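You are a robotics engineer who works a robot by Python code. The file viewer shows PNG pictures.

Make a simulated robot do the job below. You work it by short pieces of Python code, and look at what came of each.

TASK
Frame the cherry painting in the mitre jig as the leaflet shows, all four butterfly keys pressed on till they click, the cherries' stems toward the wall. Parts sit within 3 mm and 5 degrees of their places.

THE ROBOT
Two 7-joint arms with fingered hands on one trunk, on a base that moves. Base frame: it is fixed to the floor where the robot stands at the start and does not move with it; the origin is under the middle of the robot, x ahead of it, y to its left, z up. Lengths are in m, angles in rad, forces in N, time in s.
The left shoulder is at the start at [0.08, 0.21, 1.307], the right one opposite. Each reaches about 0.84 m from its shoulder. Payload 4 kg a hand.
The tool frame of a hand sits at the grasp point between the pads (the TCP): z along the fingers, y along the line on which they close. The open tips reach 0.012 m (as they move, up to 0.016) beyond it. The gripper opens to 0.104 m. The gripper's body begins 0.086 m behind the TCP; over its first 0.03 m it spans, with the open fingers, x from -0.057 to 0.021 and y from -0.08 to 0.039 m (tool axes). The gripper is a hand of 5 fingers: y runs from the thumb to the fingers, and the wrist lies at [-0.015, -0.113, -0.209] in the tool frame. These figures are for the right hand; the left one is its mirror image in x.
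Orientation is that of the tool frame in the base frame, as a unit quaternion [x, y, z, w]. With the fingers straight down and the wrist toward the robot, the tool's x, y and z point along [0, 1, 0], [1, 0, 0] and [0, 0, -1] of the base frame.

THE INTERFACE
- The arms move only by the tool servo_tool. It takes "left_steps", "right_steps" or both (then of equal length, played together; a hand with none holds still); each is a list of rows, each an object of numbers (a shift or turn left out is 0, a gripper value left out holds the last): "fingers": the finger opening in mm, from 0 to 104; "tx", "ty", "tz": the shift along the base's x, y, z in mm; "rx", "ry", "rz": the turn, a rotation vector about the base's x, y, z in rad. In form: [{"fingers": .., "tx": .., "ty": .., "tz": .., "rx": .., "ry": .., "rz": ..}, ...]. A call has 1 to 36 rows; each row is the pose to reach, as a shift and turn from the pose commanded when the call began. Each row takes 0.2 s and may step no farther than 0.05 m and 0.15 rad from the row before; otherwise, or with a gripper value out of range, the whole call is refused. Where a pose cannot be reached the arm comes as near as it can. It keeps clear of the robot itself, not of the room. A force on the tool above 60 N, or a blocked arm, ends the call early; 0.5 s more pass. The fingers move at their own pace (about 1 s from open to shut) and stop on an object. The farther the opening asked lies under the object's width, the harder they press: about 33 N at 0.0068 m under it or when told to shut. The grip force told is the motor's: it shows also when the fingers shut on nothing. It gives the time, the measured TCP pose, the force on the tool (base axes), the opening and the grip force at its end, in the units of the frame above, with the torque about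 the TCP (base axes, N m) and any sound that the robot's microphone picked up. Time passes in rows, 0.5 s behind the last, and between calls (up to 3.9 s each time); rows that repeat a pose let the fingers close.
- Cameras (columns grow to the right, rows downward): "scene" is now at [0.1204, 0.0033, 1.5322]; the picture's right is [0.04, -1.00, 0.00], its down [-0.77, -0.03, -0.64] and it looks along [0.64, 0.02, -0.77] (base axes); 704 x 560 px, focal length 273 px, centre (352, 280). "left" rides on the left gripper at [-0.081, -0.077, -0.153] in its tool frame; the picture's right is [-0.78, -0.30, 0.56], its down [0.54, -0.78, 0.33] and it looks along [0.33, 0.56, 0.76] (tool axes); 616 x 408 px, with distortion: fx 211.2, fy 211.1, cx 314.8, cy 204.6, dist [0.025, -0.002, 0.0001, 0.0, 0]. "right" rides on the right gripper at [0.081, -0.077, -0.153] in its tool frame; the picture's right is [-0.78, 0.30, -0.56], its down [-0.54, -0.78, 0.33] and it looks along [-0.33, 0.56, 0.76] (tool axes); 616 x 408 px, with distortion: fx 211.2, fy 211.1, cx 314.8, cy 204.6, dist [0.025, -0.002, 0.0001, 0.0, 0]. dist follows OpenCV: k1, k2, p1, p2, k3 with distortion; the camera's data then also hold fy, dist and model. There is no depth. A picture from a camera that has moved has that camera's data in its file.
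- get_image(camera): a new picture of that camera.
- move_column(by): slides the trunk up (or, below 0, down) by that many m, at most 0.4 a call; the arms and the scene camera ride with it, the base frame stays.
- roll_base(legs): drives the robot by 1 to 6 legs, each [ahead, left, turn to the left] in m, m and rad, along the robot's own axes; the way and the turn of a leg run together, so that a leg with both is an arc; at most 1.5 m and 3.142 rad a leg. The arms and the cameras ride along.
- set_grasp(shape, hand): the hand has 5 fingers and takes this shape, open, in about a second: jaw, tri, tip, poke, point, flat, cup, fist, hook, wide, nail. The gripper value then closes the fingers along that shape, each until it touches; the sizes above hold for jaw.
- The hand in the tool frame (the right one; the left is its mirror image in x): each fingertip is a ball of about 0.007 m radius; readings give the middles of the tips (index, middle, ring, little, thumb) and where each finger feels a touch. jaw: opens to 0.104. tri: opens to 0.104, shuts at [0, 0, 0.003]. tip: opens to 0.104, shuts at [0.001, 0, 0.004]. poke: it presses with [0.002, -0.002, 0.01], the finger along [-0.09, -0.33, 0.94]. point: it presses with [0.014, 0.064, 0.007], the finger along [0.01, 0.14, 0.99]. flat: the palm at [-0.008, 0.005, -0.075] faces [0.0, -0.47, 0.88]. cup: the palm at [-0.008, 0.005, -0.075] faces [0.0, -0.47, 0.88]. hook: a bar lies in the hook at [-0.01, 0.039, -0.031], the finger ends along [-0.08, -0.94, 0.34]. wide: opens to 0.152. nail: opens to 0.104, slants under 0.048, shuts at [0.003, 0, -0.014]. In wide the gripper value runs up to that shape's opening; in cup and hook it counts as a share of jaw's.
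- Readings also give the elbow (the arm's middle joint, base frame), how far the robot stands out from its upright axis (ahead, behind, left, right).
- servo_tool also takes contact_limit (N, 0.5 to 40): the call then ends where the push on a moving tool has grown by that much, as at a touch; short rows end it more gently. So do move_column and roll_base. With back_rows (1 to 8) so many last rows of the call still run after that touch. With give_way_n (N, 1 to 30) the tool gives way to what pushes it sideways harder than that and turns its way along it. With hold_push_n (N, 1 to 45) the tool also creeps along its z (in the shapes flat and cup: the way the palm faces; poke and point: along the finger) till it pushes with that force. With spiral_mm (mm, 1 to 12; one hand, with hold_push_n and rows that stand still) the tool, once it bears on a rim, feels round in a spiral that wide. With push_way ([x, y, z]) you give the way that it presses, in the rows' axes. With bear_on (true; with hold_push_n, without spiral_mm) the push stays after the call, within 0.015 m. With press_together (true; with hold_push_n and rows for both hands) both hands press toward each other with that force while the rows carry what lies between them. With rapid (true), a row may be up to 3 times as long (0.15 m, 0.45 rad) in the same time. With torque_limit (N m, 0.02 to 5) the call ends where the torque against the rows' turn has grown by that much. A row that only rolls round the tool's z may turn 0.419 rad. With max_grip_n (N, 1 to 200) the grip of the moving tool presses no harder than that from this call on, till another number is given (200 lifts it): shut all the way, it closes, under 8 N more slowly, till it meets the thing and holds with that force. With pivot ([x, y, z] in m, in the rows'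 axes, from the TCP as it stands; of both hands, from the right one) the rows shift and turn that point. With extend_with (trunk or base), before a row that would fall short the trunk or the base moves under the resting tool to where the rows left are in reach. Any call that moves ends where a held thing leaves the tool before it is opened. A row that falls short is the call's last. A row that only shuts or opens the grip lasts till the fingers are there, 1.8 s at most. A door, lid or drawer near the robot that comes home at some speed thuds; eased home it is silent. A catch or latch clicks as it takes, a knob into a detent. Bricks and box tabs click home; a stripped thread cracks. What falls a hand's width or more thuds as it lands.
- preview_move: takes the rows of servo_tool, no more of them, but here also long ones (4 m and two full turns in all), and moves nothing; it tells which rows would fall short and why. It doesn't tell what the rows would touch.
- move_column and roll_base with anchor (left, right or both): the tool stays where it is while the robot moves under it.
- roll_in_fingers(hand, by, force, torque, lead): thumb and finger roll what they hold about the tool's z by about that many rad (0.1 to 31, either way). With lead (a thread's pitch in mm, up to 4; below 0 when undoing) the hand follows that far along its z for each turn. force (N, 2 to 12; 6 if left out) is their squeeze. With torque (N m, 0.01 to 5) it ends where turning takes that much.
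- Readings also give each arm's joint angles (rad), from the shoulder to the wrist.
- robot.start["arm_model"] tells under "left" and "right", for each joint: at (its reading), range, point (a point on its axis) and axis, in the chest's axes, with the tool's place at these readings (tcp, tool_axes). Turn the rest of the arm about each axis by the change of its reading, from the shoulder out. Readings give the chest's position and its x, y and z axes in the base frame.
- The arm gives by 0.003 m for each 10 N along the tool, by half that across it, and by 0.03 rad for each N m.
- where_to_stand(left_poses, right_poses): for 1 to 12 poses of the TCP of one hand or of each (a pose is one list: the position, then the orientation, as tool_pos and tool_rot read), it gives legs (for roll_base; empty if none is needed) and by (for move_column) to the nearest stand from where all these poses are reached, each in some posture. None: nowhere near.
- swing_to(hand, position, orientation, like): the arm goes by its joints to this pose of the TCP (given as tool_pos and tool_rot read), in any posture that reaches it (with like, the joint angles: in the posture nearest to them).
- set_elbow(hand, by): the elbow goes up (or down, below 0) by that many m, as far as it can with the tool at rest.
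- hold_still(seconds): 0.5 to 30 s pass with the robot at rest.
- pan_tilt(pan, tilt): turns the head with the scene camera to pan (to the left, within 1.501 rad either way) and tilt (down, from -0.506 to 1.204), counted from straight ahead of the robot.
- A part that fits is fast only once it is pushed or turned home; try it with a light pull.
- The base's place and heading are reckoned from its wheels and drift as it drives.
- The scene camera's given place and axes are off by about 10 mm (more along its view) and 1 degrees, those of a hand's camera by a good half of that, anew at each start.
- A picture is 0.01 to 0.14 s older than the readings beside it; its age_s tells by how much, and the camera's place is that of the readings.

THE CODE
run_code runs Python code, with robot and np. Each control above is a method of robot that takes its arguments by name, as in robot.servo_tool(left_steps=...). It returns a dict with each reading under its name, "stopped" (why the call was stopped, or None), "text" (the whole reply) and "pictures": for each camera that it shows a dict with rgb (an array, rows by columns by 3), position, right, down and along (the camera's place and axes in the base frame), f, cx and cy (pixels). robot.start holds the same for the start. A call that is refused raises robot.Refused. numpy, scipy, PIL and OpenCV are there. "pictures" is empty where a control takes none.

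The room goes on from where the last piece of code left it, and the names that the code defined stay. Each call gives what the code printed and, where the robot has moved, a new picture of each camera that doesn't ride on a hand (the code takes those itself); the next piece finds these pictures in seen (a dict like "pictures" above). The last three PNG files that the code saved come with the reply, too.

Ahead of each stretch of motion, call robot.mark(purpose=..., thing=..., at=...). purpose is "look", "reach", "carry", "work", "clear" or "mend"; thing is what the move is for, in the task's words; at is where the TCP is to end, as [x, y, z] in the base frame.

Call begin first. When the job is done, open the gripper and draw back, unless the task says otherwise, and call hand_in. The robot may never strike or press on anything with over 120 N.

Request:
begin()

```text
The code runs in /workdir/runs/start0.
time_s: 0.0
left_tool_pos: [0.4626, 0.2096, 1.1018]
left_tool_rot: [0.707, 0.707, -0.001, 0.0]
left_ft_force: [0.1, 0.6, 1.0]
left_moment: [0.03, 0.02, -0.01]
left_grip_width: 0.1037
left_finger_force: 0.1
left_shape: jaw
left_fingertips: [[-0.0055, 0.0586, 0.0029], [0.0106, 0.0586, 0.0042], [0.0281, 0.0596, -0.0001], [0.0434, 0.0566, -0.0187], [0.0008, -0.0586, 0.0021]]
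left_joint angles: [0.096, 0.546, -0.047, 2.091, 0.059, -1.99, -0.005]
left_elbow: [0.2176, 0.2204, 1.038]
right_tool_pos: [0.4607, -0.1779, 1.0725]
right_tool_rot: [0.707, 0.707, -0.002, 0.0]
right_ft_force: [0.2, 0.5, 0.0]
right_moment: [0.0, -0.01, -0.01]
right_grip_width: 0.1037
right_finger_force: 0.1
right_shape: jaw
right_fingertips: [[0.0061, 0.0579, 0.0031], [-0.0109, 0.0588, 0.0043], [-0.028, 0.0585, -0.0002], [-0.0425, 0.0569, -0.0191], [0.0006, -0.0591, 0.0019]]
right_joint angles: [0.14, 0.443, -0.232, 2.094, 0.038, -1.881, 0.127]
right_elbow: [0.188, -0.2306, 1.0261]
trunk travel left (down, up): [-0.682, 0.158]
robot x, y, heading: [0.0014, 0.0012, -0.002]
stands out: [0.538, 0.27, 0.281, 0.283]
chest position: [0.0026, 0.0002, 1.3066]
chest axes: [[1.0, 0.0, -0.0023], [0.0, 1.0, -0.0001], [0.0023, 0.0001, 1.0]]
head pan, tilt: [0.037, 0.869]
at 0 s; pictures: scene
```

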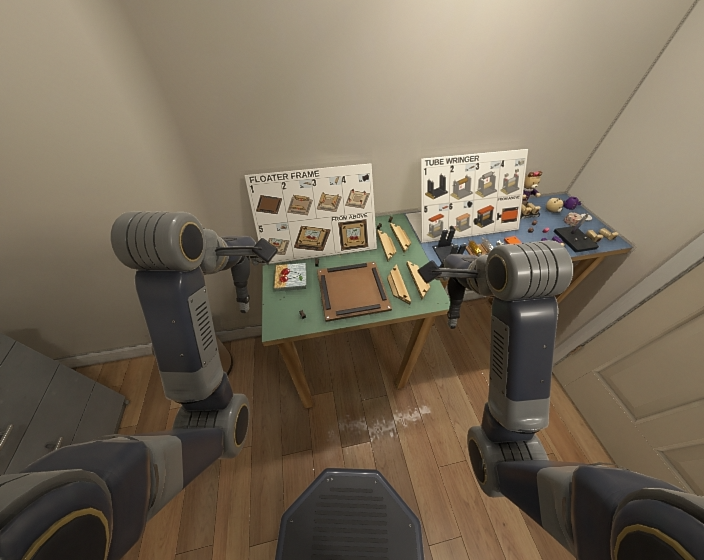

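```python
import os
print(os.getcwd())
print(robot.start.keys())
from PIL import Image
P={}
for c in ['scene','left','right']:
    r=robot.get_image(camera=c)
    print(r['text'][:1500])
    p=r['pictures'][c]; P[c]=p
    print({k:v for k,v in p.items() if k!='rgb'})
    Image.fromarray(p['rgb']).save(f'{c}0.png')
im=Image.fromarray(P['scene']['rgb']).crop((230,140,460,350)).resize((1380,1260),Image.LANCZOS); im.save('z.png')
print(robot.start['arm_model'])
```

```text
/workdir/runs/start0
dict_keys(['stopped', 'text', 'time_s', 'left_tool_pos', 'left_tool_rot', 'left_ft_force', 'left_moment', 'left_grip_width', 'left_finger_force', 'left_shape', 'left_fingertips', 'left_joint angles', 'left_elbow', 'right_tool_pos', 'right_tool_rot', 'right_ft_force', 'right_moment', 'right_grip_width', 'right_finger_force', 'right_shape', 'right_fingertips', 'right_joint angles', 'right_elbow', 'trunk travel left (down, up)', 'robot x, y, heading', 'stands out', 'chest position', 'chest axes', 'head pan, tilt', 'pictures', 'arm_model'])
taken
{'position': array([0.1204, 0.0033, 1.5322]), 'right': array([ 0.0368, -0.9993,  0.    ]), 'down': array([-0.765 , -0.0281, -0.6434]), 'along': array([ 0.643 ,  0.0237, -0.7655]), 'f': 272.9, 'cx': 352.0, 'cy': 280.0, 'age_s': 0.029}
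taken
{'position': array([0.3848, 0.1281, 1.2558]), 'right': array([-0.2969, -0.7762, -0.5562]), 'down': array([-0.7771,  0.5349, -0.3316]), 'along': array([ 0.5549,  0.3338, -0.7619]), 'f': 211.2, 'cx': 314.8, 'cy': 204.6, 'fy': 211.1, 'dist': array([ 0.025 , -0.002 ,  0.0001,  0.    ,  0.    ]), 'model': 'radial', 'age_s': 0.03}
taken
{'position': array([ 0.3828, -0.0979,  1.2259]), 'right': array([ 0.2975, -0.776 ,  0.5562]), 'down': array([-0.7769, -0.5354, -0.3314]), 'along': array([ 0.555 , -0.3334, -0.7621]), 'f': 211.2, 'cx': 314.8, 'cy': 204.6, 'fy': 211.1, 'dist': array([ 0.025 , -0.002 ,  0.0001,  0.    ,  0.    ]), 'model': 'radial', 'age_s': 0.023}
{'left': {'at': [0.09599, 0.54594, -0.04712, 2.0916, 0.05934, -1.98968, -0.00524], 'range': [[-1.8675, 1.8675], [-1.15192, 2.16421], [-2.56563, 2.56563], [0.03491, 2.56563], [-2.86234, 2.86234], [-2.00713, 2.00713], [-3.00197, 3.00197]], 'point': [[0.0768, 0.2099, 0.0703], [0.077, 0.2099, 0.0003], [0.1237, 0.2144, -0.0765], [0.2156, 0.2242, -0.2662], [0.2444, 0.2235, -0.1724], [0.3426, 0.2246, 0.0064], [0.385, 0.2246, -0.0494]], 'axis': [[-0.0023, -0.0001, 1.0], [0.0959, -0.9954, 0.0002], [-0.5189, -0.0498, 0.8534], [0.0558, -0.9981, -0.0244], [-0.4817, -0.0055, -0.8763], [0.0038, -1.0, 0.0042], [-0.6046, 0.001, 0.7965]], 'slides': [False, False, False, False, False, False, False], 'tcp': [0.4568, 0.2094, -0.2025], 'tool_axes': [[0.0003, 1.0, -0.0011], [1.0, -0.0003, 0.0035], [0.0035, -0.0011, -1.0]]}, 'right': {'at': [0.13963, 0.44262, -0.23265, 2.0944, 0.0377, -1.88077, 0.12723], 'range': [[-1.8675, 1.8675], [-1.15192, 2.16421], [-2.56563, 2.56563], [0.03491, 2.56563], [-2.86234, 2.86234], [-2.00713, 2.00713], [-3.00197, 3.00197]], 'point': [[0.0768, -0.2101, 0.0703], [0.077, -0.2101, 0.0003], [0.1154, -0.2154,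 -0.081], [0.1868, -0.2301, -0.2789], [0.2249, -0.2184, -0.1893], [0.3408, -0.1936, -0.0233], [0.3831, -0.1936, -0.079]], 'axis': [[0.0023, 0.0001, -1.0], [-0.1392, -0.9903, -0.0004], [0.4261, -0.0596, -0.9027], [0.0706, -0.9926, 0.0989], [0.568, 0.1215, 0.814], [0.1015, -0.9918, 0.0772], [0.6046, -0.0001, -0.7965]], 'slides': [False, False, False, False, False, False, False], 'tcp': [0.455, -0.1787, -0.2321], 'tool_axes': [[-0.0004, 1.0, -0.0005], [1.0, 0.0004, 0.0035], [0.0035, -0.0005, -1.0]]}}
at 0 s; pictures: left0.png, right0.png, z.png
```

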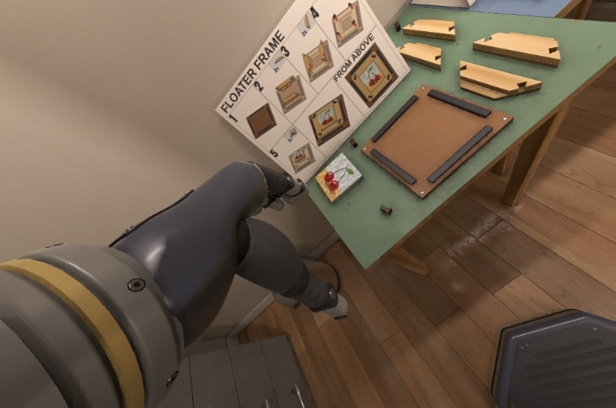

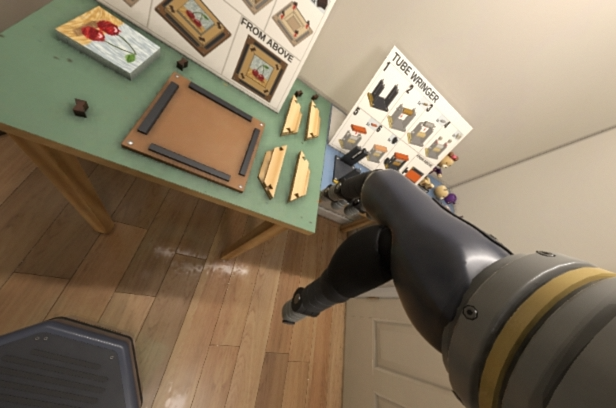

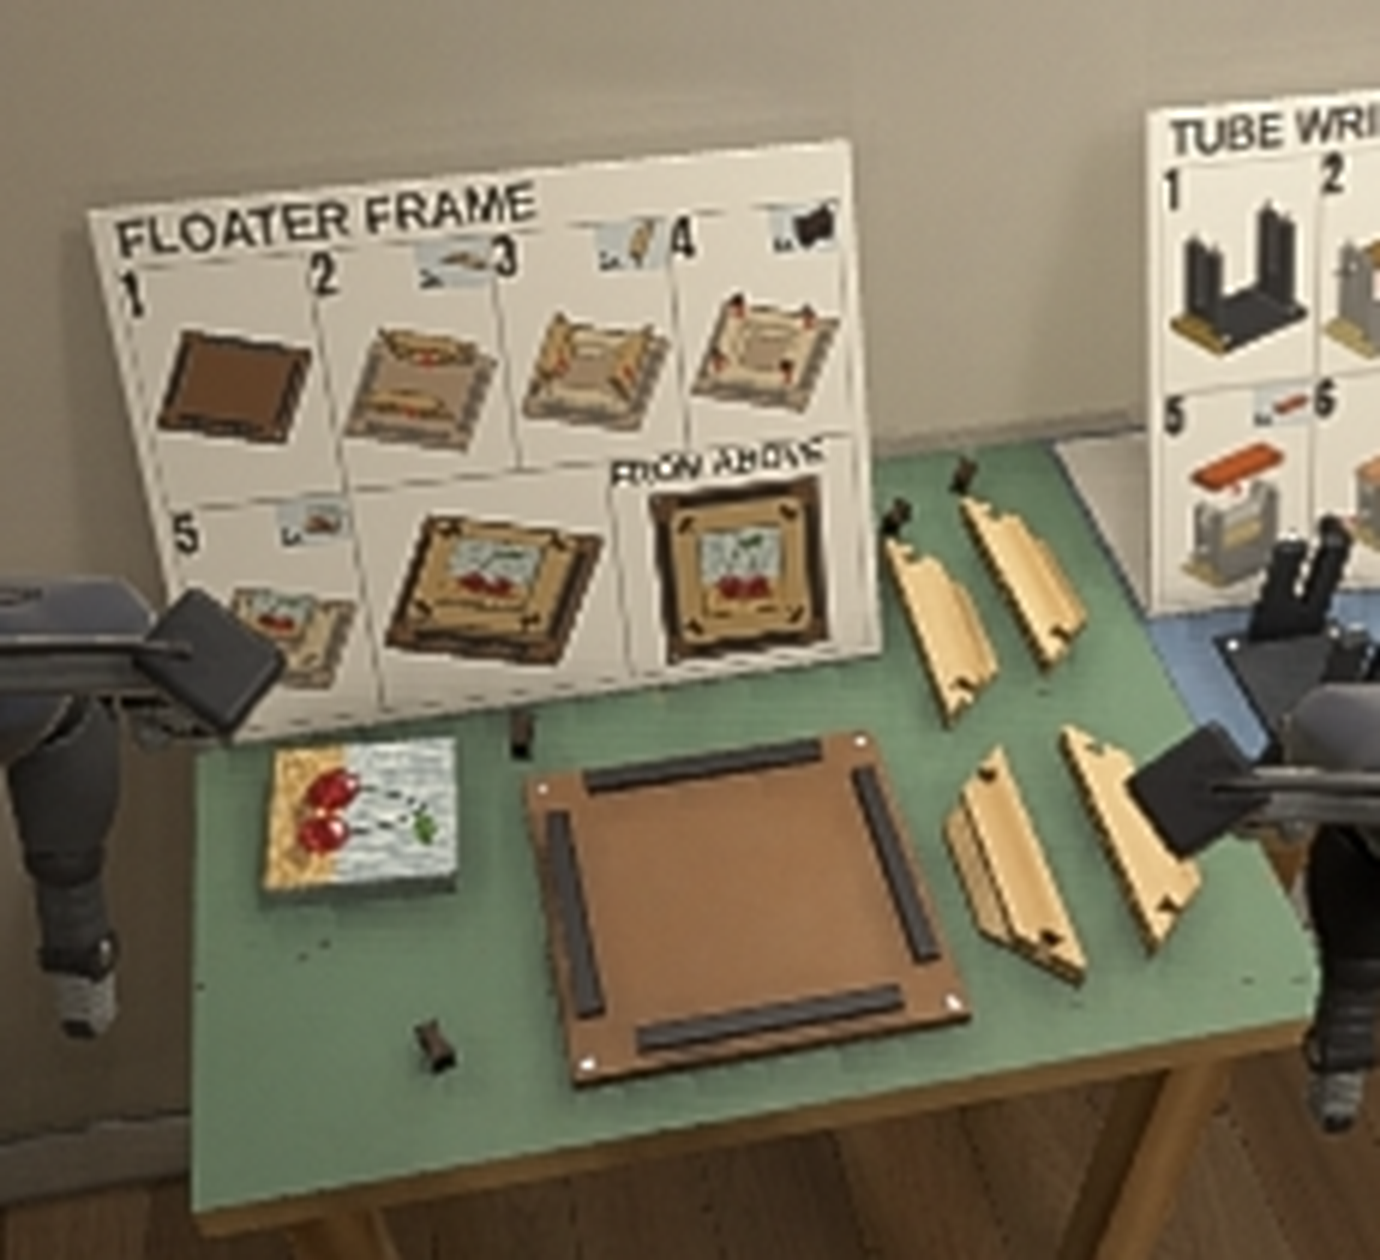

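```python
import cv2, pickle
def grab(c,n=6):
    acc=None
    for i in range(n):
        p=robot.get_image(camera=c)['pictures'][c]
        acc=p['rgb'].astype(float) if acc is None else acc+p['rgb']
    p=dict(p); p['rgb']=np.clip(acc/n+0.5,0,255).astype(np.uint8)
    return p
def crop(p,box,s,name,grid=0):
    x0,y0,x1,y1=box
    im=Image.fromarray(p['rgb']).crop(box).resize((int((x1-x0)*s),int((y1-y0)*s)),Image.BICUBIC)
    if grid:
        from PIL import ImageDraw
        d=ImageDraw.Draw(im)
        for x in range((x0//grid+1)*grid,x1,grid):
            d.line([((x-x0+.5)*s,0),((x-x0+.5)*s,8)],fill=(255,0,0)); d.text(((x-x0+.5)*s+2,8),str(x),fill=(255,0,0))
        for y in range((y0//grid+1)*grid,y1,grid):
            d.line([(0,(y-y0+.5)*s),(8,(y-y0+.5)*s)],fill=(255,0,0)); d.text((10,(y-y0+.5)*s-4),str(y),fill=(255,0,0))
    im.save(name)
S0={c:grab(c,8) for c in ['scene','left','right']}
crop(S0['scene'],(240,155,385,270),9,'a.png',10)
crop(S0['left'],(300,0,600,230),4.5,'b.png',20)
crop(S0['right'],(40,0,350,230),4.5,'c.png',20)
```

```text
at 0 s; pictures: a.png, b.png, c.png
```

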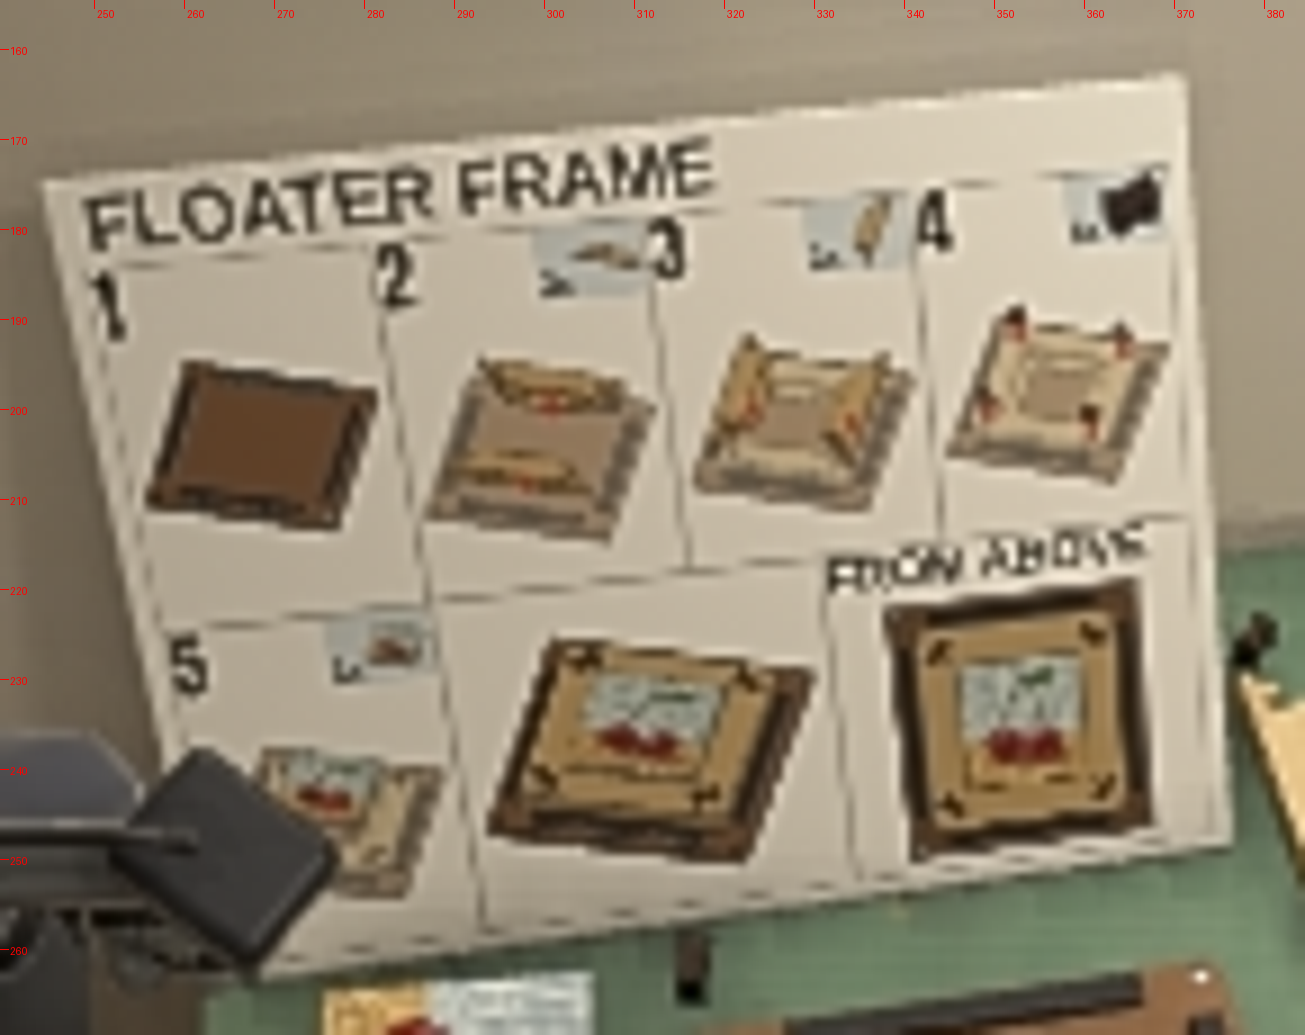

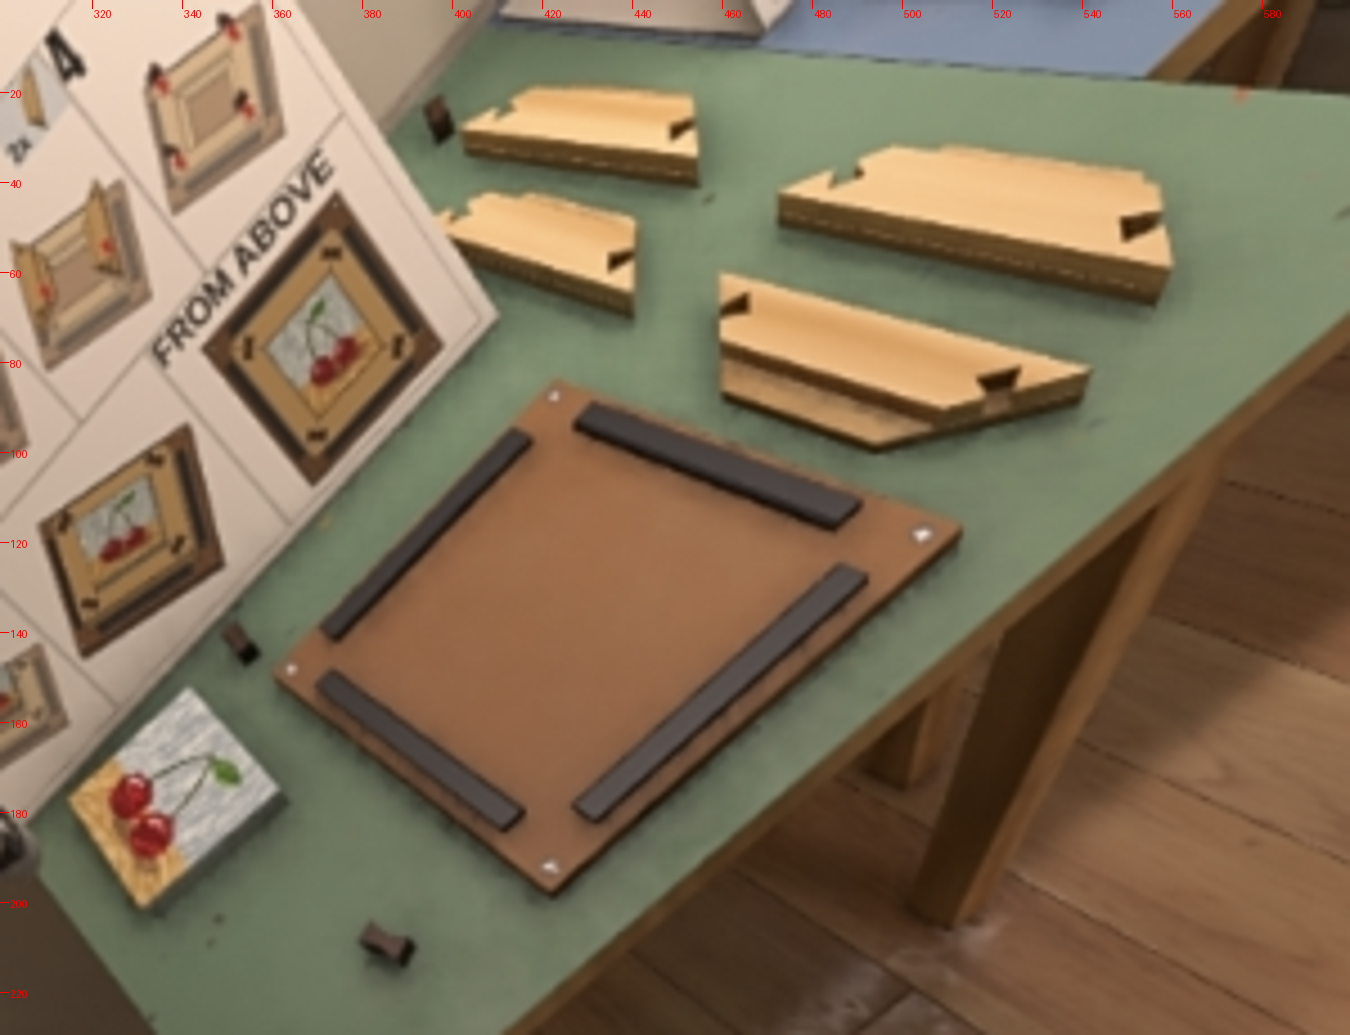

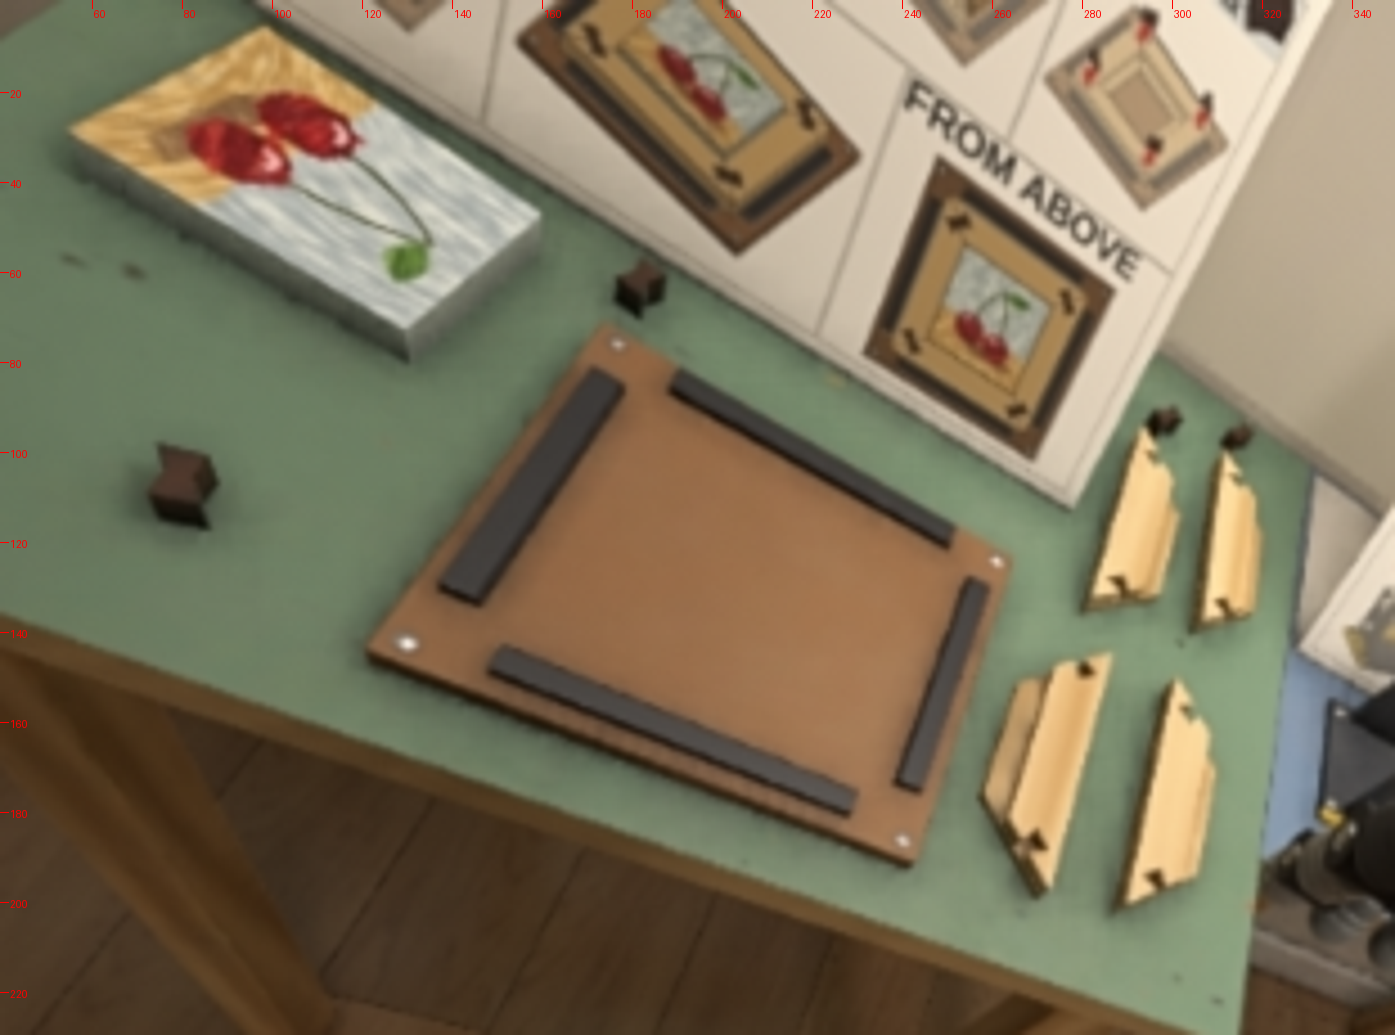

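```python
from scipy.spatial.transform import Rotation as Rot
from scipy.optimize import least_squares
np.set_printoptions(precision=4,suppress=True,linewidth=160)
def Rm(p):
    M=np.array([p['right'],p['down'],p['along']]).T
    U,_,V=np.linalg.svd(M); return U@V
def proj(p,X):
    X=np.asarray(X,float); c=(X-p['position'])@Rm(p)
    x=c[...,0]/c[...,2]; y=c[...,1]/c[...,2]
    if 'dist' in p:
        k1,k2,p1,p2,k3=p['dist']; r2=x*x+y*y; k=1+k1*r2+k2*r2*r2
        x,y=x*k+2*p1*x*y+p2*(r2+2*x*x), y*k+p1*(r2+2*y*y)+2*p2*x*y
    return np.stack([p['f']*x+p['cx']+OFF,p.get('fy',p['f'])*y+p['cy']+OFF],-1)
OFF=-0.5
def ray(p,u,v):
    xd=(u-OFF-p['cx'])/p['f']; yd=(v-OFF-p['cy'])/p.get('fy',p['f']); x,y=xd,yd
    if 'dist' in p:
        k1,k2,p1,p2,k3=p['dist']
        for i in range(20):
            r2=x*x+y*y; k=1+k1*r2+k2*r2*r2
            x,y=(xd-2*p1*x*y-p2*(r2+2*x*x))/k,(yd-p1*(r2+2*y*y)-2*p2*x*y)/k
    d=Rm(p)@np.array([x,y,1.]); return d/np.linalg.norm(d)
def onz(p,u,v,z):
    d=ray(p,u,v); return p['position']+d*(z-p['position'][2])/d[2]
def tri(obs):
    A=np.zeros((3,3)); b=np.zeros(3)
    for p,(u,v) in obs:
        d=ray(p,u,v); M=np.eye(3)-np.outer(d,d); A+=M; b+=M@p['position']
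    X=np.linalg.solve(A,b)
    return X,[np.round(proj(p,X)-np.array(uv),1) for p,uv in obs]
def blob(p,u,v,r=3):
    g=p['rgb'].astype(float)[...,2]
    u0,v0=int(round(u)),int(round(v)); w=g[v0-r:v0+r+1,u0-r:u0+r+1]
    w=np.clip(w-(np.median(w)+0.25*(w.max()-np.median(w))),0,None); yy,xx=np.mgrid[-r:r+1,-r:r+1]
    return (u0+(w*xx).sum()/w.sum(), v0+(w*yy).sum()/w.sum())
scr={'FL':dict(left=(364.2,148.2),right=(176.8,75.9),scene=(320,271.2)),
'FR':dict(left=(422.8,87.7),right=(260.8,124.4),scene=(373,263)),
'NR':dict(left=(504.4,118.2),right=(239.9,186.2),scene=(388.3,306.5)),
'NL':dict(left=(421.7,191.9),right=(129.9,142.4),scene=(327.3,316.7))}
for k,o in scr.items():
    for c in o: o[c]=blob(S0[c],*o[c],r=2)
    print(k,o)
    print(tri([(S0[c],o[c]) for c in o]), tri([(S0[c],o[c]) for c in ['left','right']]))
```

```text
FL {'left': (np.float64(364.27450980392155), np.float64(148.2549019607843)), 'right': (np.float64(176.85321100917432), np.float64(76.0)), 'scene': (np.float64(320.0), np.float64(271.0))}
(array([0.7866, 0.1379, 0.7821]), [array([-0.7,  1.8]), array([-0.2, -2. ]), array([1.7, 0.2])]) (array([0.7837, 0.1339, 0.785 ]), [array([0.6, 1. ]), array([ 0.8, -1.1])])
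FR {'left': (np.float64(422.67123287671234), np.float64(87.57534246575342)), 'right': (np.float64(261.0314465408805), np.float64(124.33962264150944)), 'scene': (np.float64(373.0), np.float64(263.0))}
(array([ 0.8269, -0.058 ,  0.7881]), [array([-0. ,  2.4]), array([-0. , -3.1]), array([1.8, 0.5])]) (array([ 0.8307, -0.0622,  0.7831]), [array([1., 2.]), array([ 1.2, -1.6])])
NR {'left': (np.float64(504.50280224179346), np.float64(118.306645316253)), 'right': (np.float64(240.23130193905817), np.float64(186.42520775623268)), 'scene': (np.float64(388.41129032258067), np.float64(306.64516129032256))}
(array([ 0.6292, -0.1028,  0.7926]), [array([0.8, 2.1]), array([-0. , -2.7]), array([1.3, 0.3])]) (array([ 0.6317, -0.1063,  0.787 ]), [array([1.4, 1.9]), array([ 1.2, -1.6])])
NL {'left': (np.float64(421.87628865979383), np.float64(192.1397479954181)), 'right': (np.float64(130.10272873194222), np.float64(142.52728731942216)), 'scene': (np.float64(327.517911975435), np.float64(316.89866939611056))}
(array([0.5867, 0.0911, 0.7873]), [array([-0.8,  2. ]), array([-0.5, -2.4]), array([1.9, 0.2])]) (array([0.586 , 0.0876, 0.7886]), [array([0.8, 1.2]), array([ 1.2, -1.3])])
at 0 s; pictures: none, as the robot has not moved
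```

```python
from PIL import ImageDraw
def ortho(p,c,half,z,res,name=None,yaw=0,grid=0.02):
    # up = +x (rotated by yaw), right = -y
    hx,hy=(half,half) if np.isscalar(half) else half
    nx,ny=int(2*hx/res),int(2*hy/res)
    a=hx-(np.arange(nx)+.5)*res; b=hy-(np.arange(ny)+.5)*res
    A,B=np.meshgrid(a,b,indexing='ij'); cs,sn=np.cos(yaw),np.sin(yaw)
    X=np.stack([c[0]+cs*A-sn*B,c[1]+sn*A+cs*B,np.full_like(A,z)],-1)
    uv=proj(p,X).astype(np.float32)
    im=cv2.remap(p['rgb'],uv[...,0],uv[...,1],cv2.INTER_CUBIC)
    im=Image.fromarray(im)
    if grid:
        d=ImageDraw.Draw(im)
        o=(c[0],c[1]) if yaw==0 else (0,0)
        xs=np.arange(np.ceil((o[0]-hx)/grid),(o[0]+hx)/grid)*grid; ys=np.arange(np.ceil((o[1]-hy)/grid),(o[1]+hy)/grid)*grid
        for x in xs:
            r=(hx-(x-o[0]))/res; d.text((2,r-5),'%.0f'%(x*1000),fill=(255,255,0))
            for y in ys:
                q=(hy-(y-o[1]))/res; d.line([(q-2,r),(q+2,r)],fill=(0,255,255)); d.line([(q,r-2),(q,r+2)],fill=(0,255,255))
        for y in ys: d.text(((hy-(y-o[1]))/res-8,2),'%.0f'%(y*1000),fill=(255,255,0))
    if name: im.save(name)
    return im
for c,n in zip(['scene','left','right'],'abc'):
    ortho(S0[c],(0.78,0.0),(0.3,0.36),0.79,0.0005,n+'.png',grid=0.04)
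```

```text
at 0 s; pictures: a.png, b.png, c.png
```

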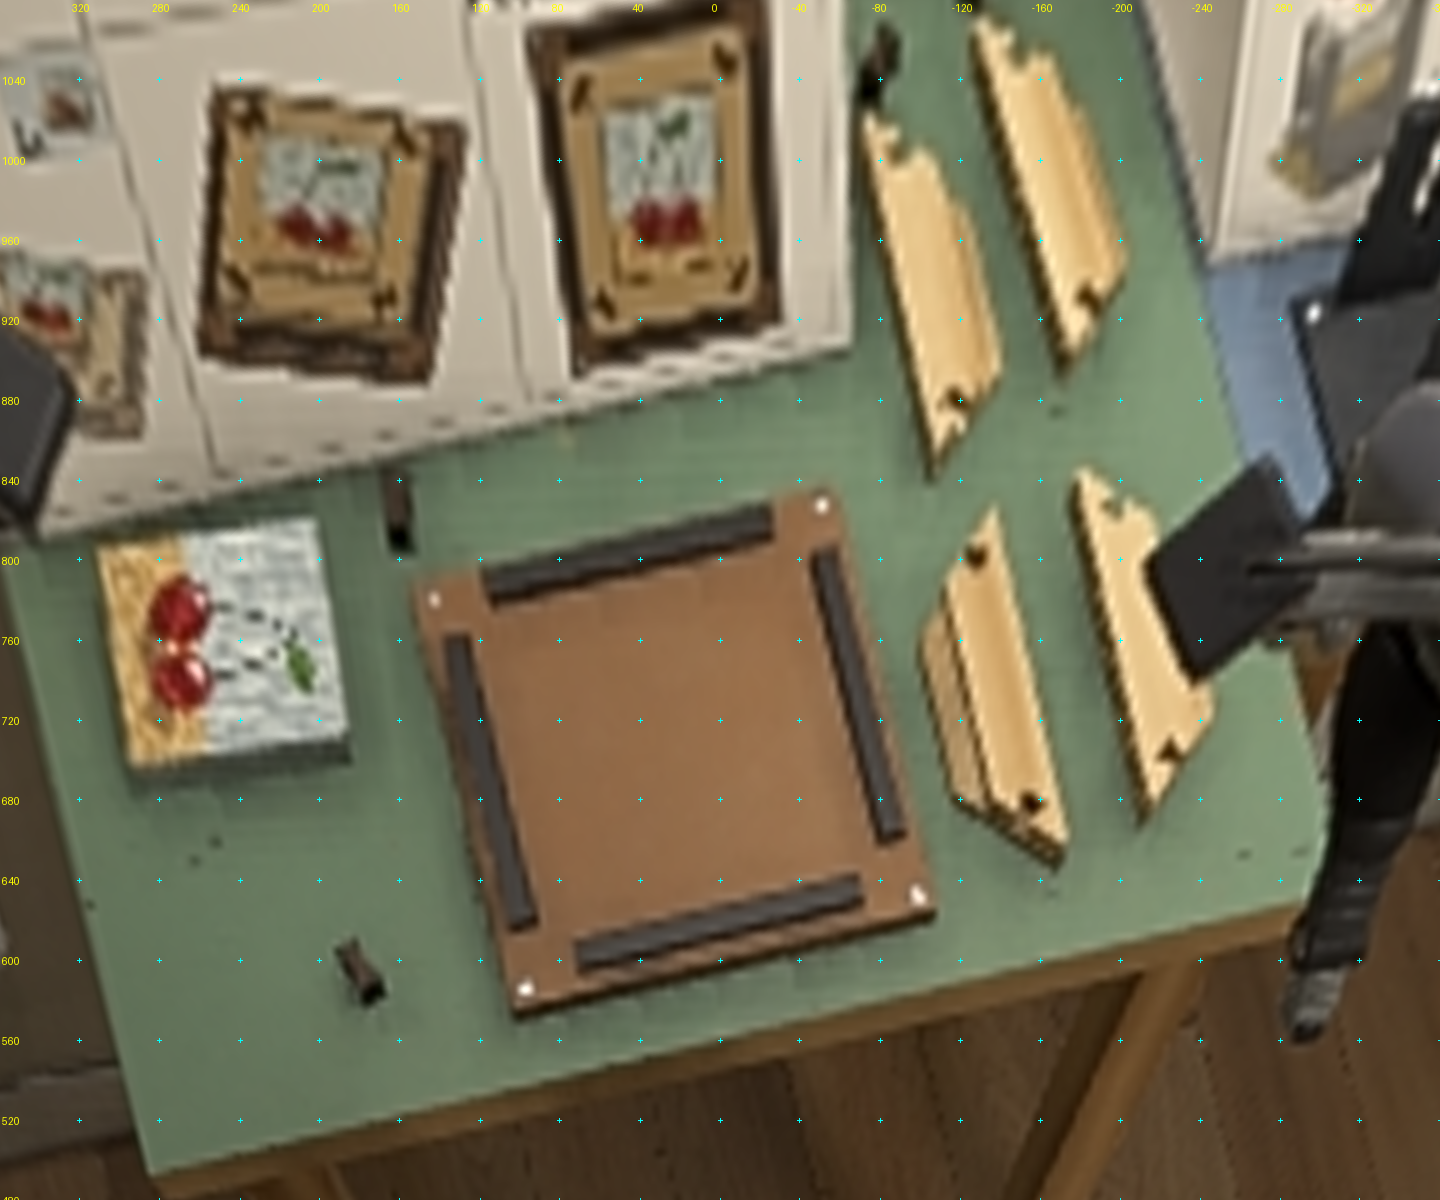

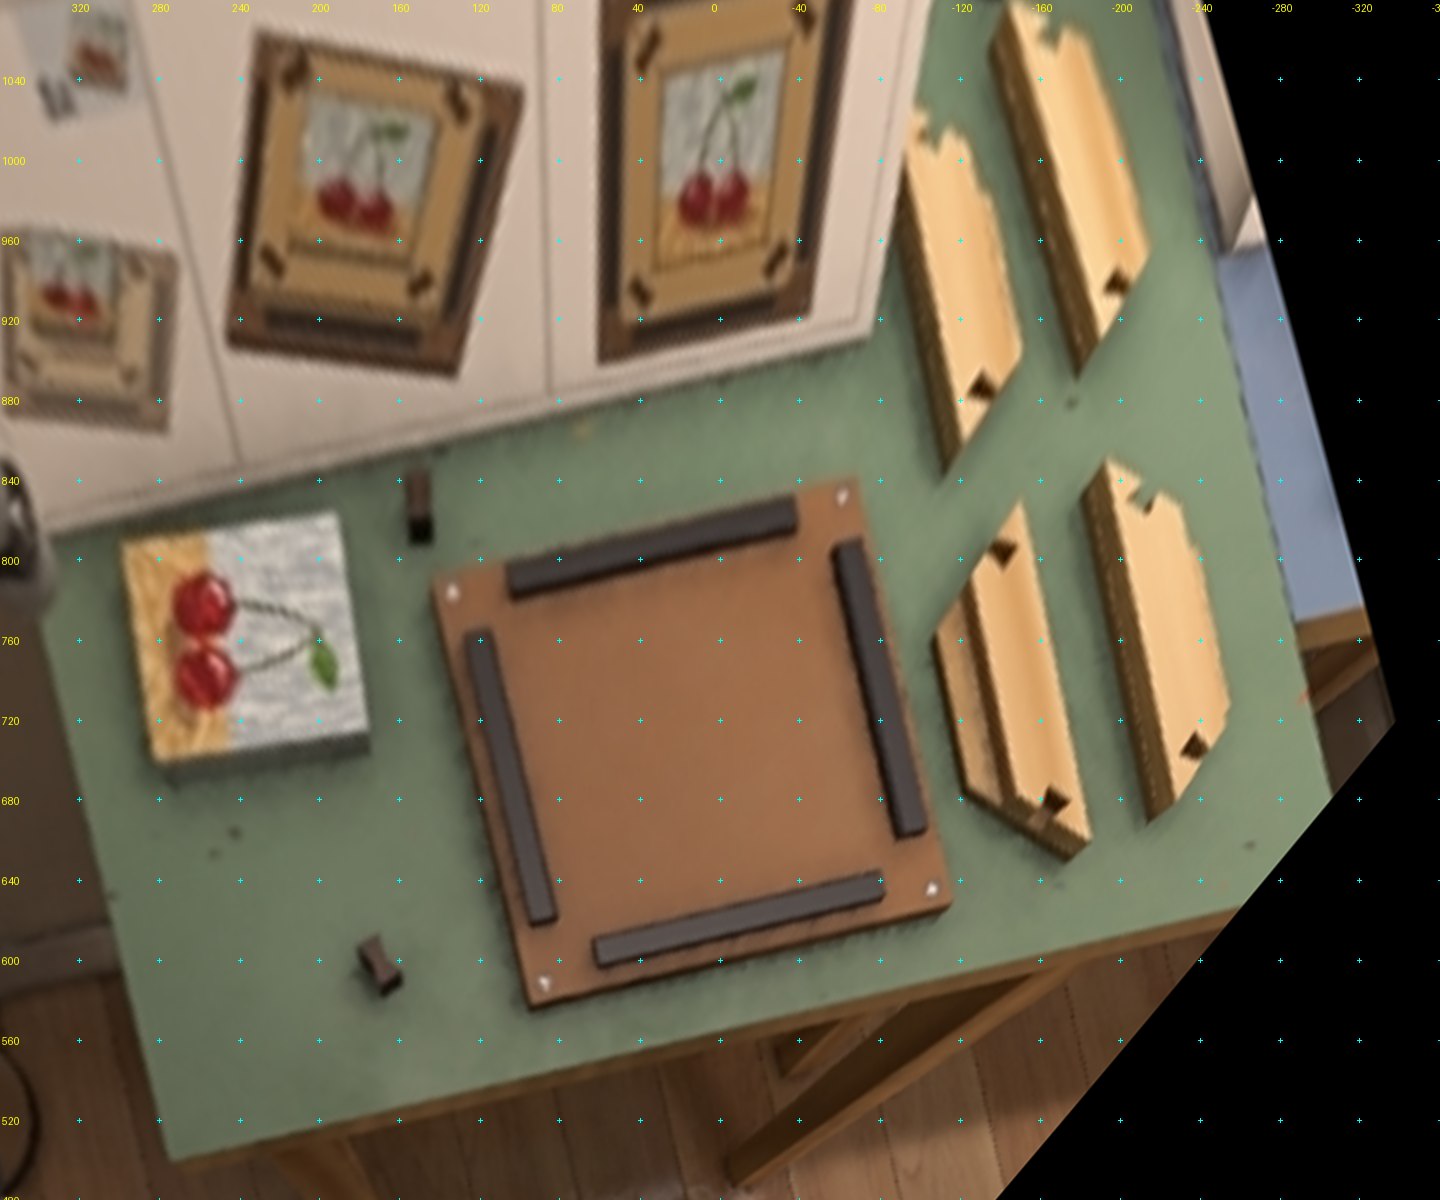

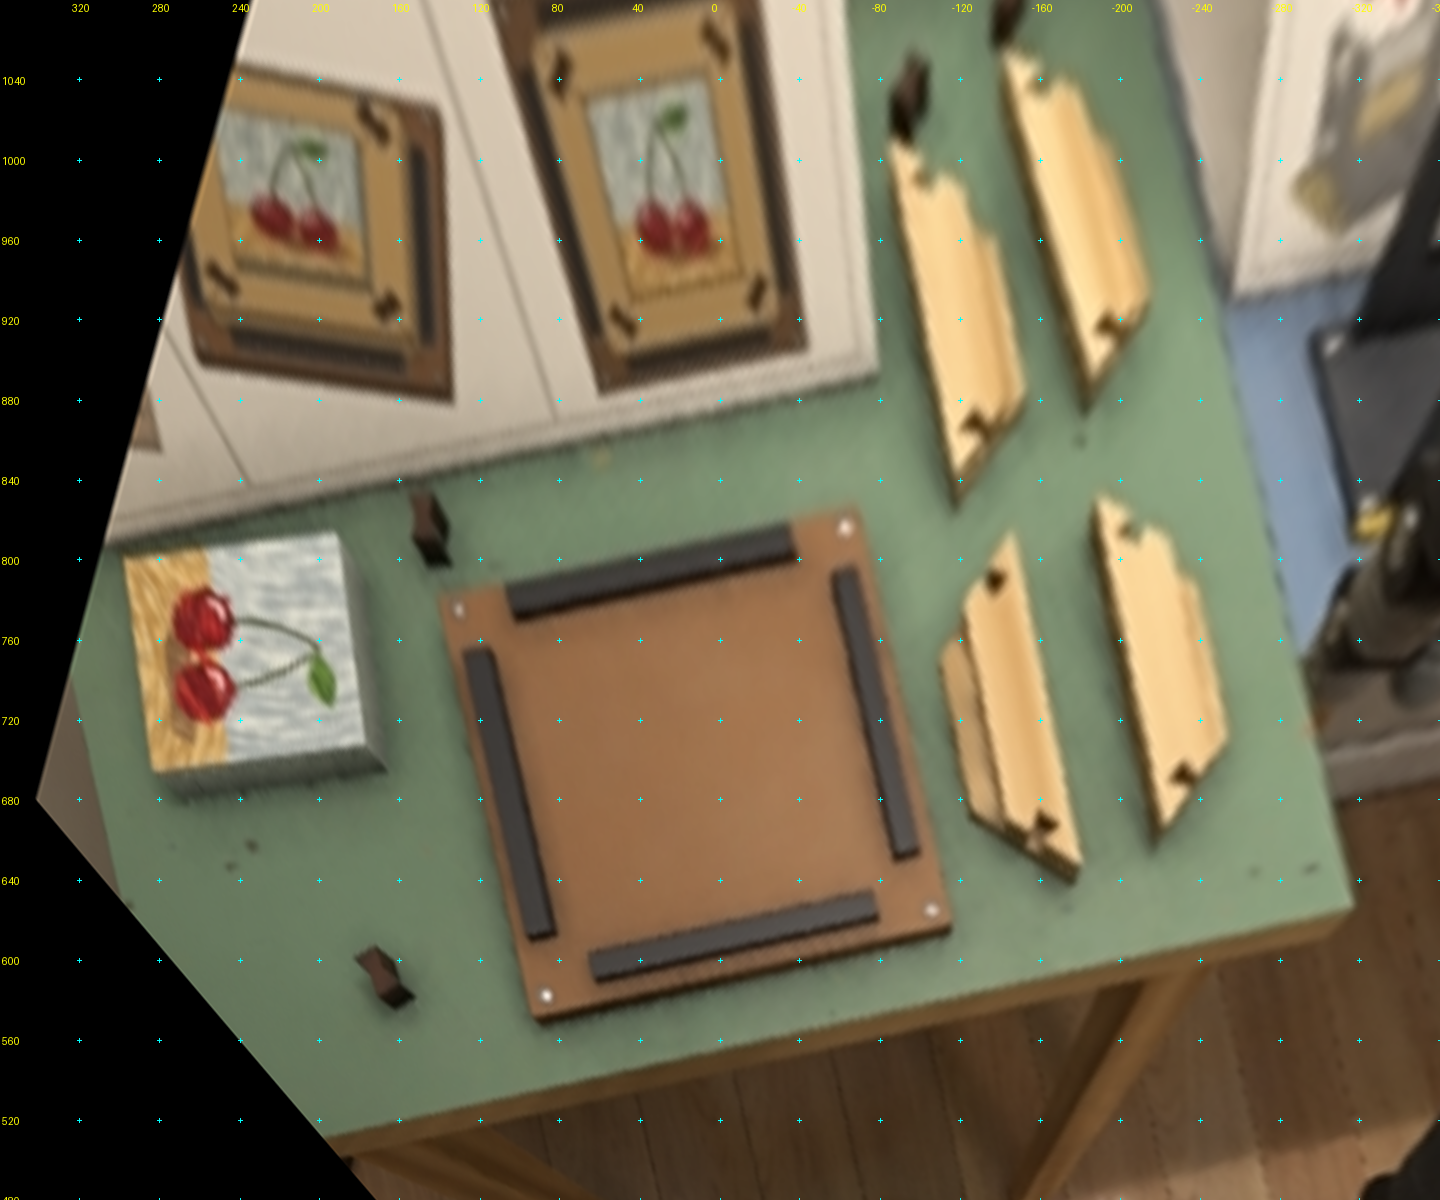

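```python
crop(S0['scene'],(400,135,560,300),7,'a.png',10)
crop(S0['right'],(300,30,490,220),6,'b.png',10)
crop(S0['left'],(200,0,420,220),5,'c.png',10)
```

```text
at 0 s; pictures: a.png, b.png, c.png
```

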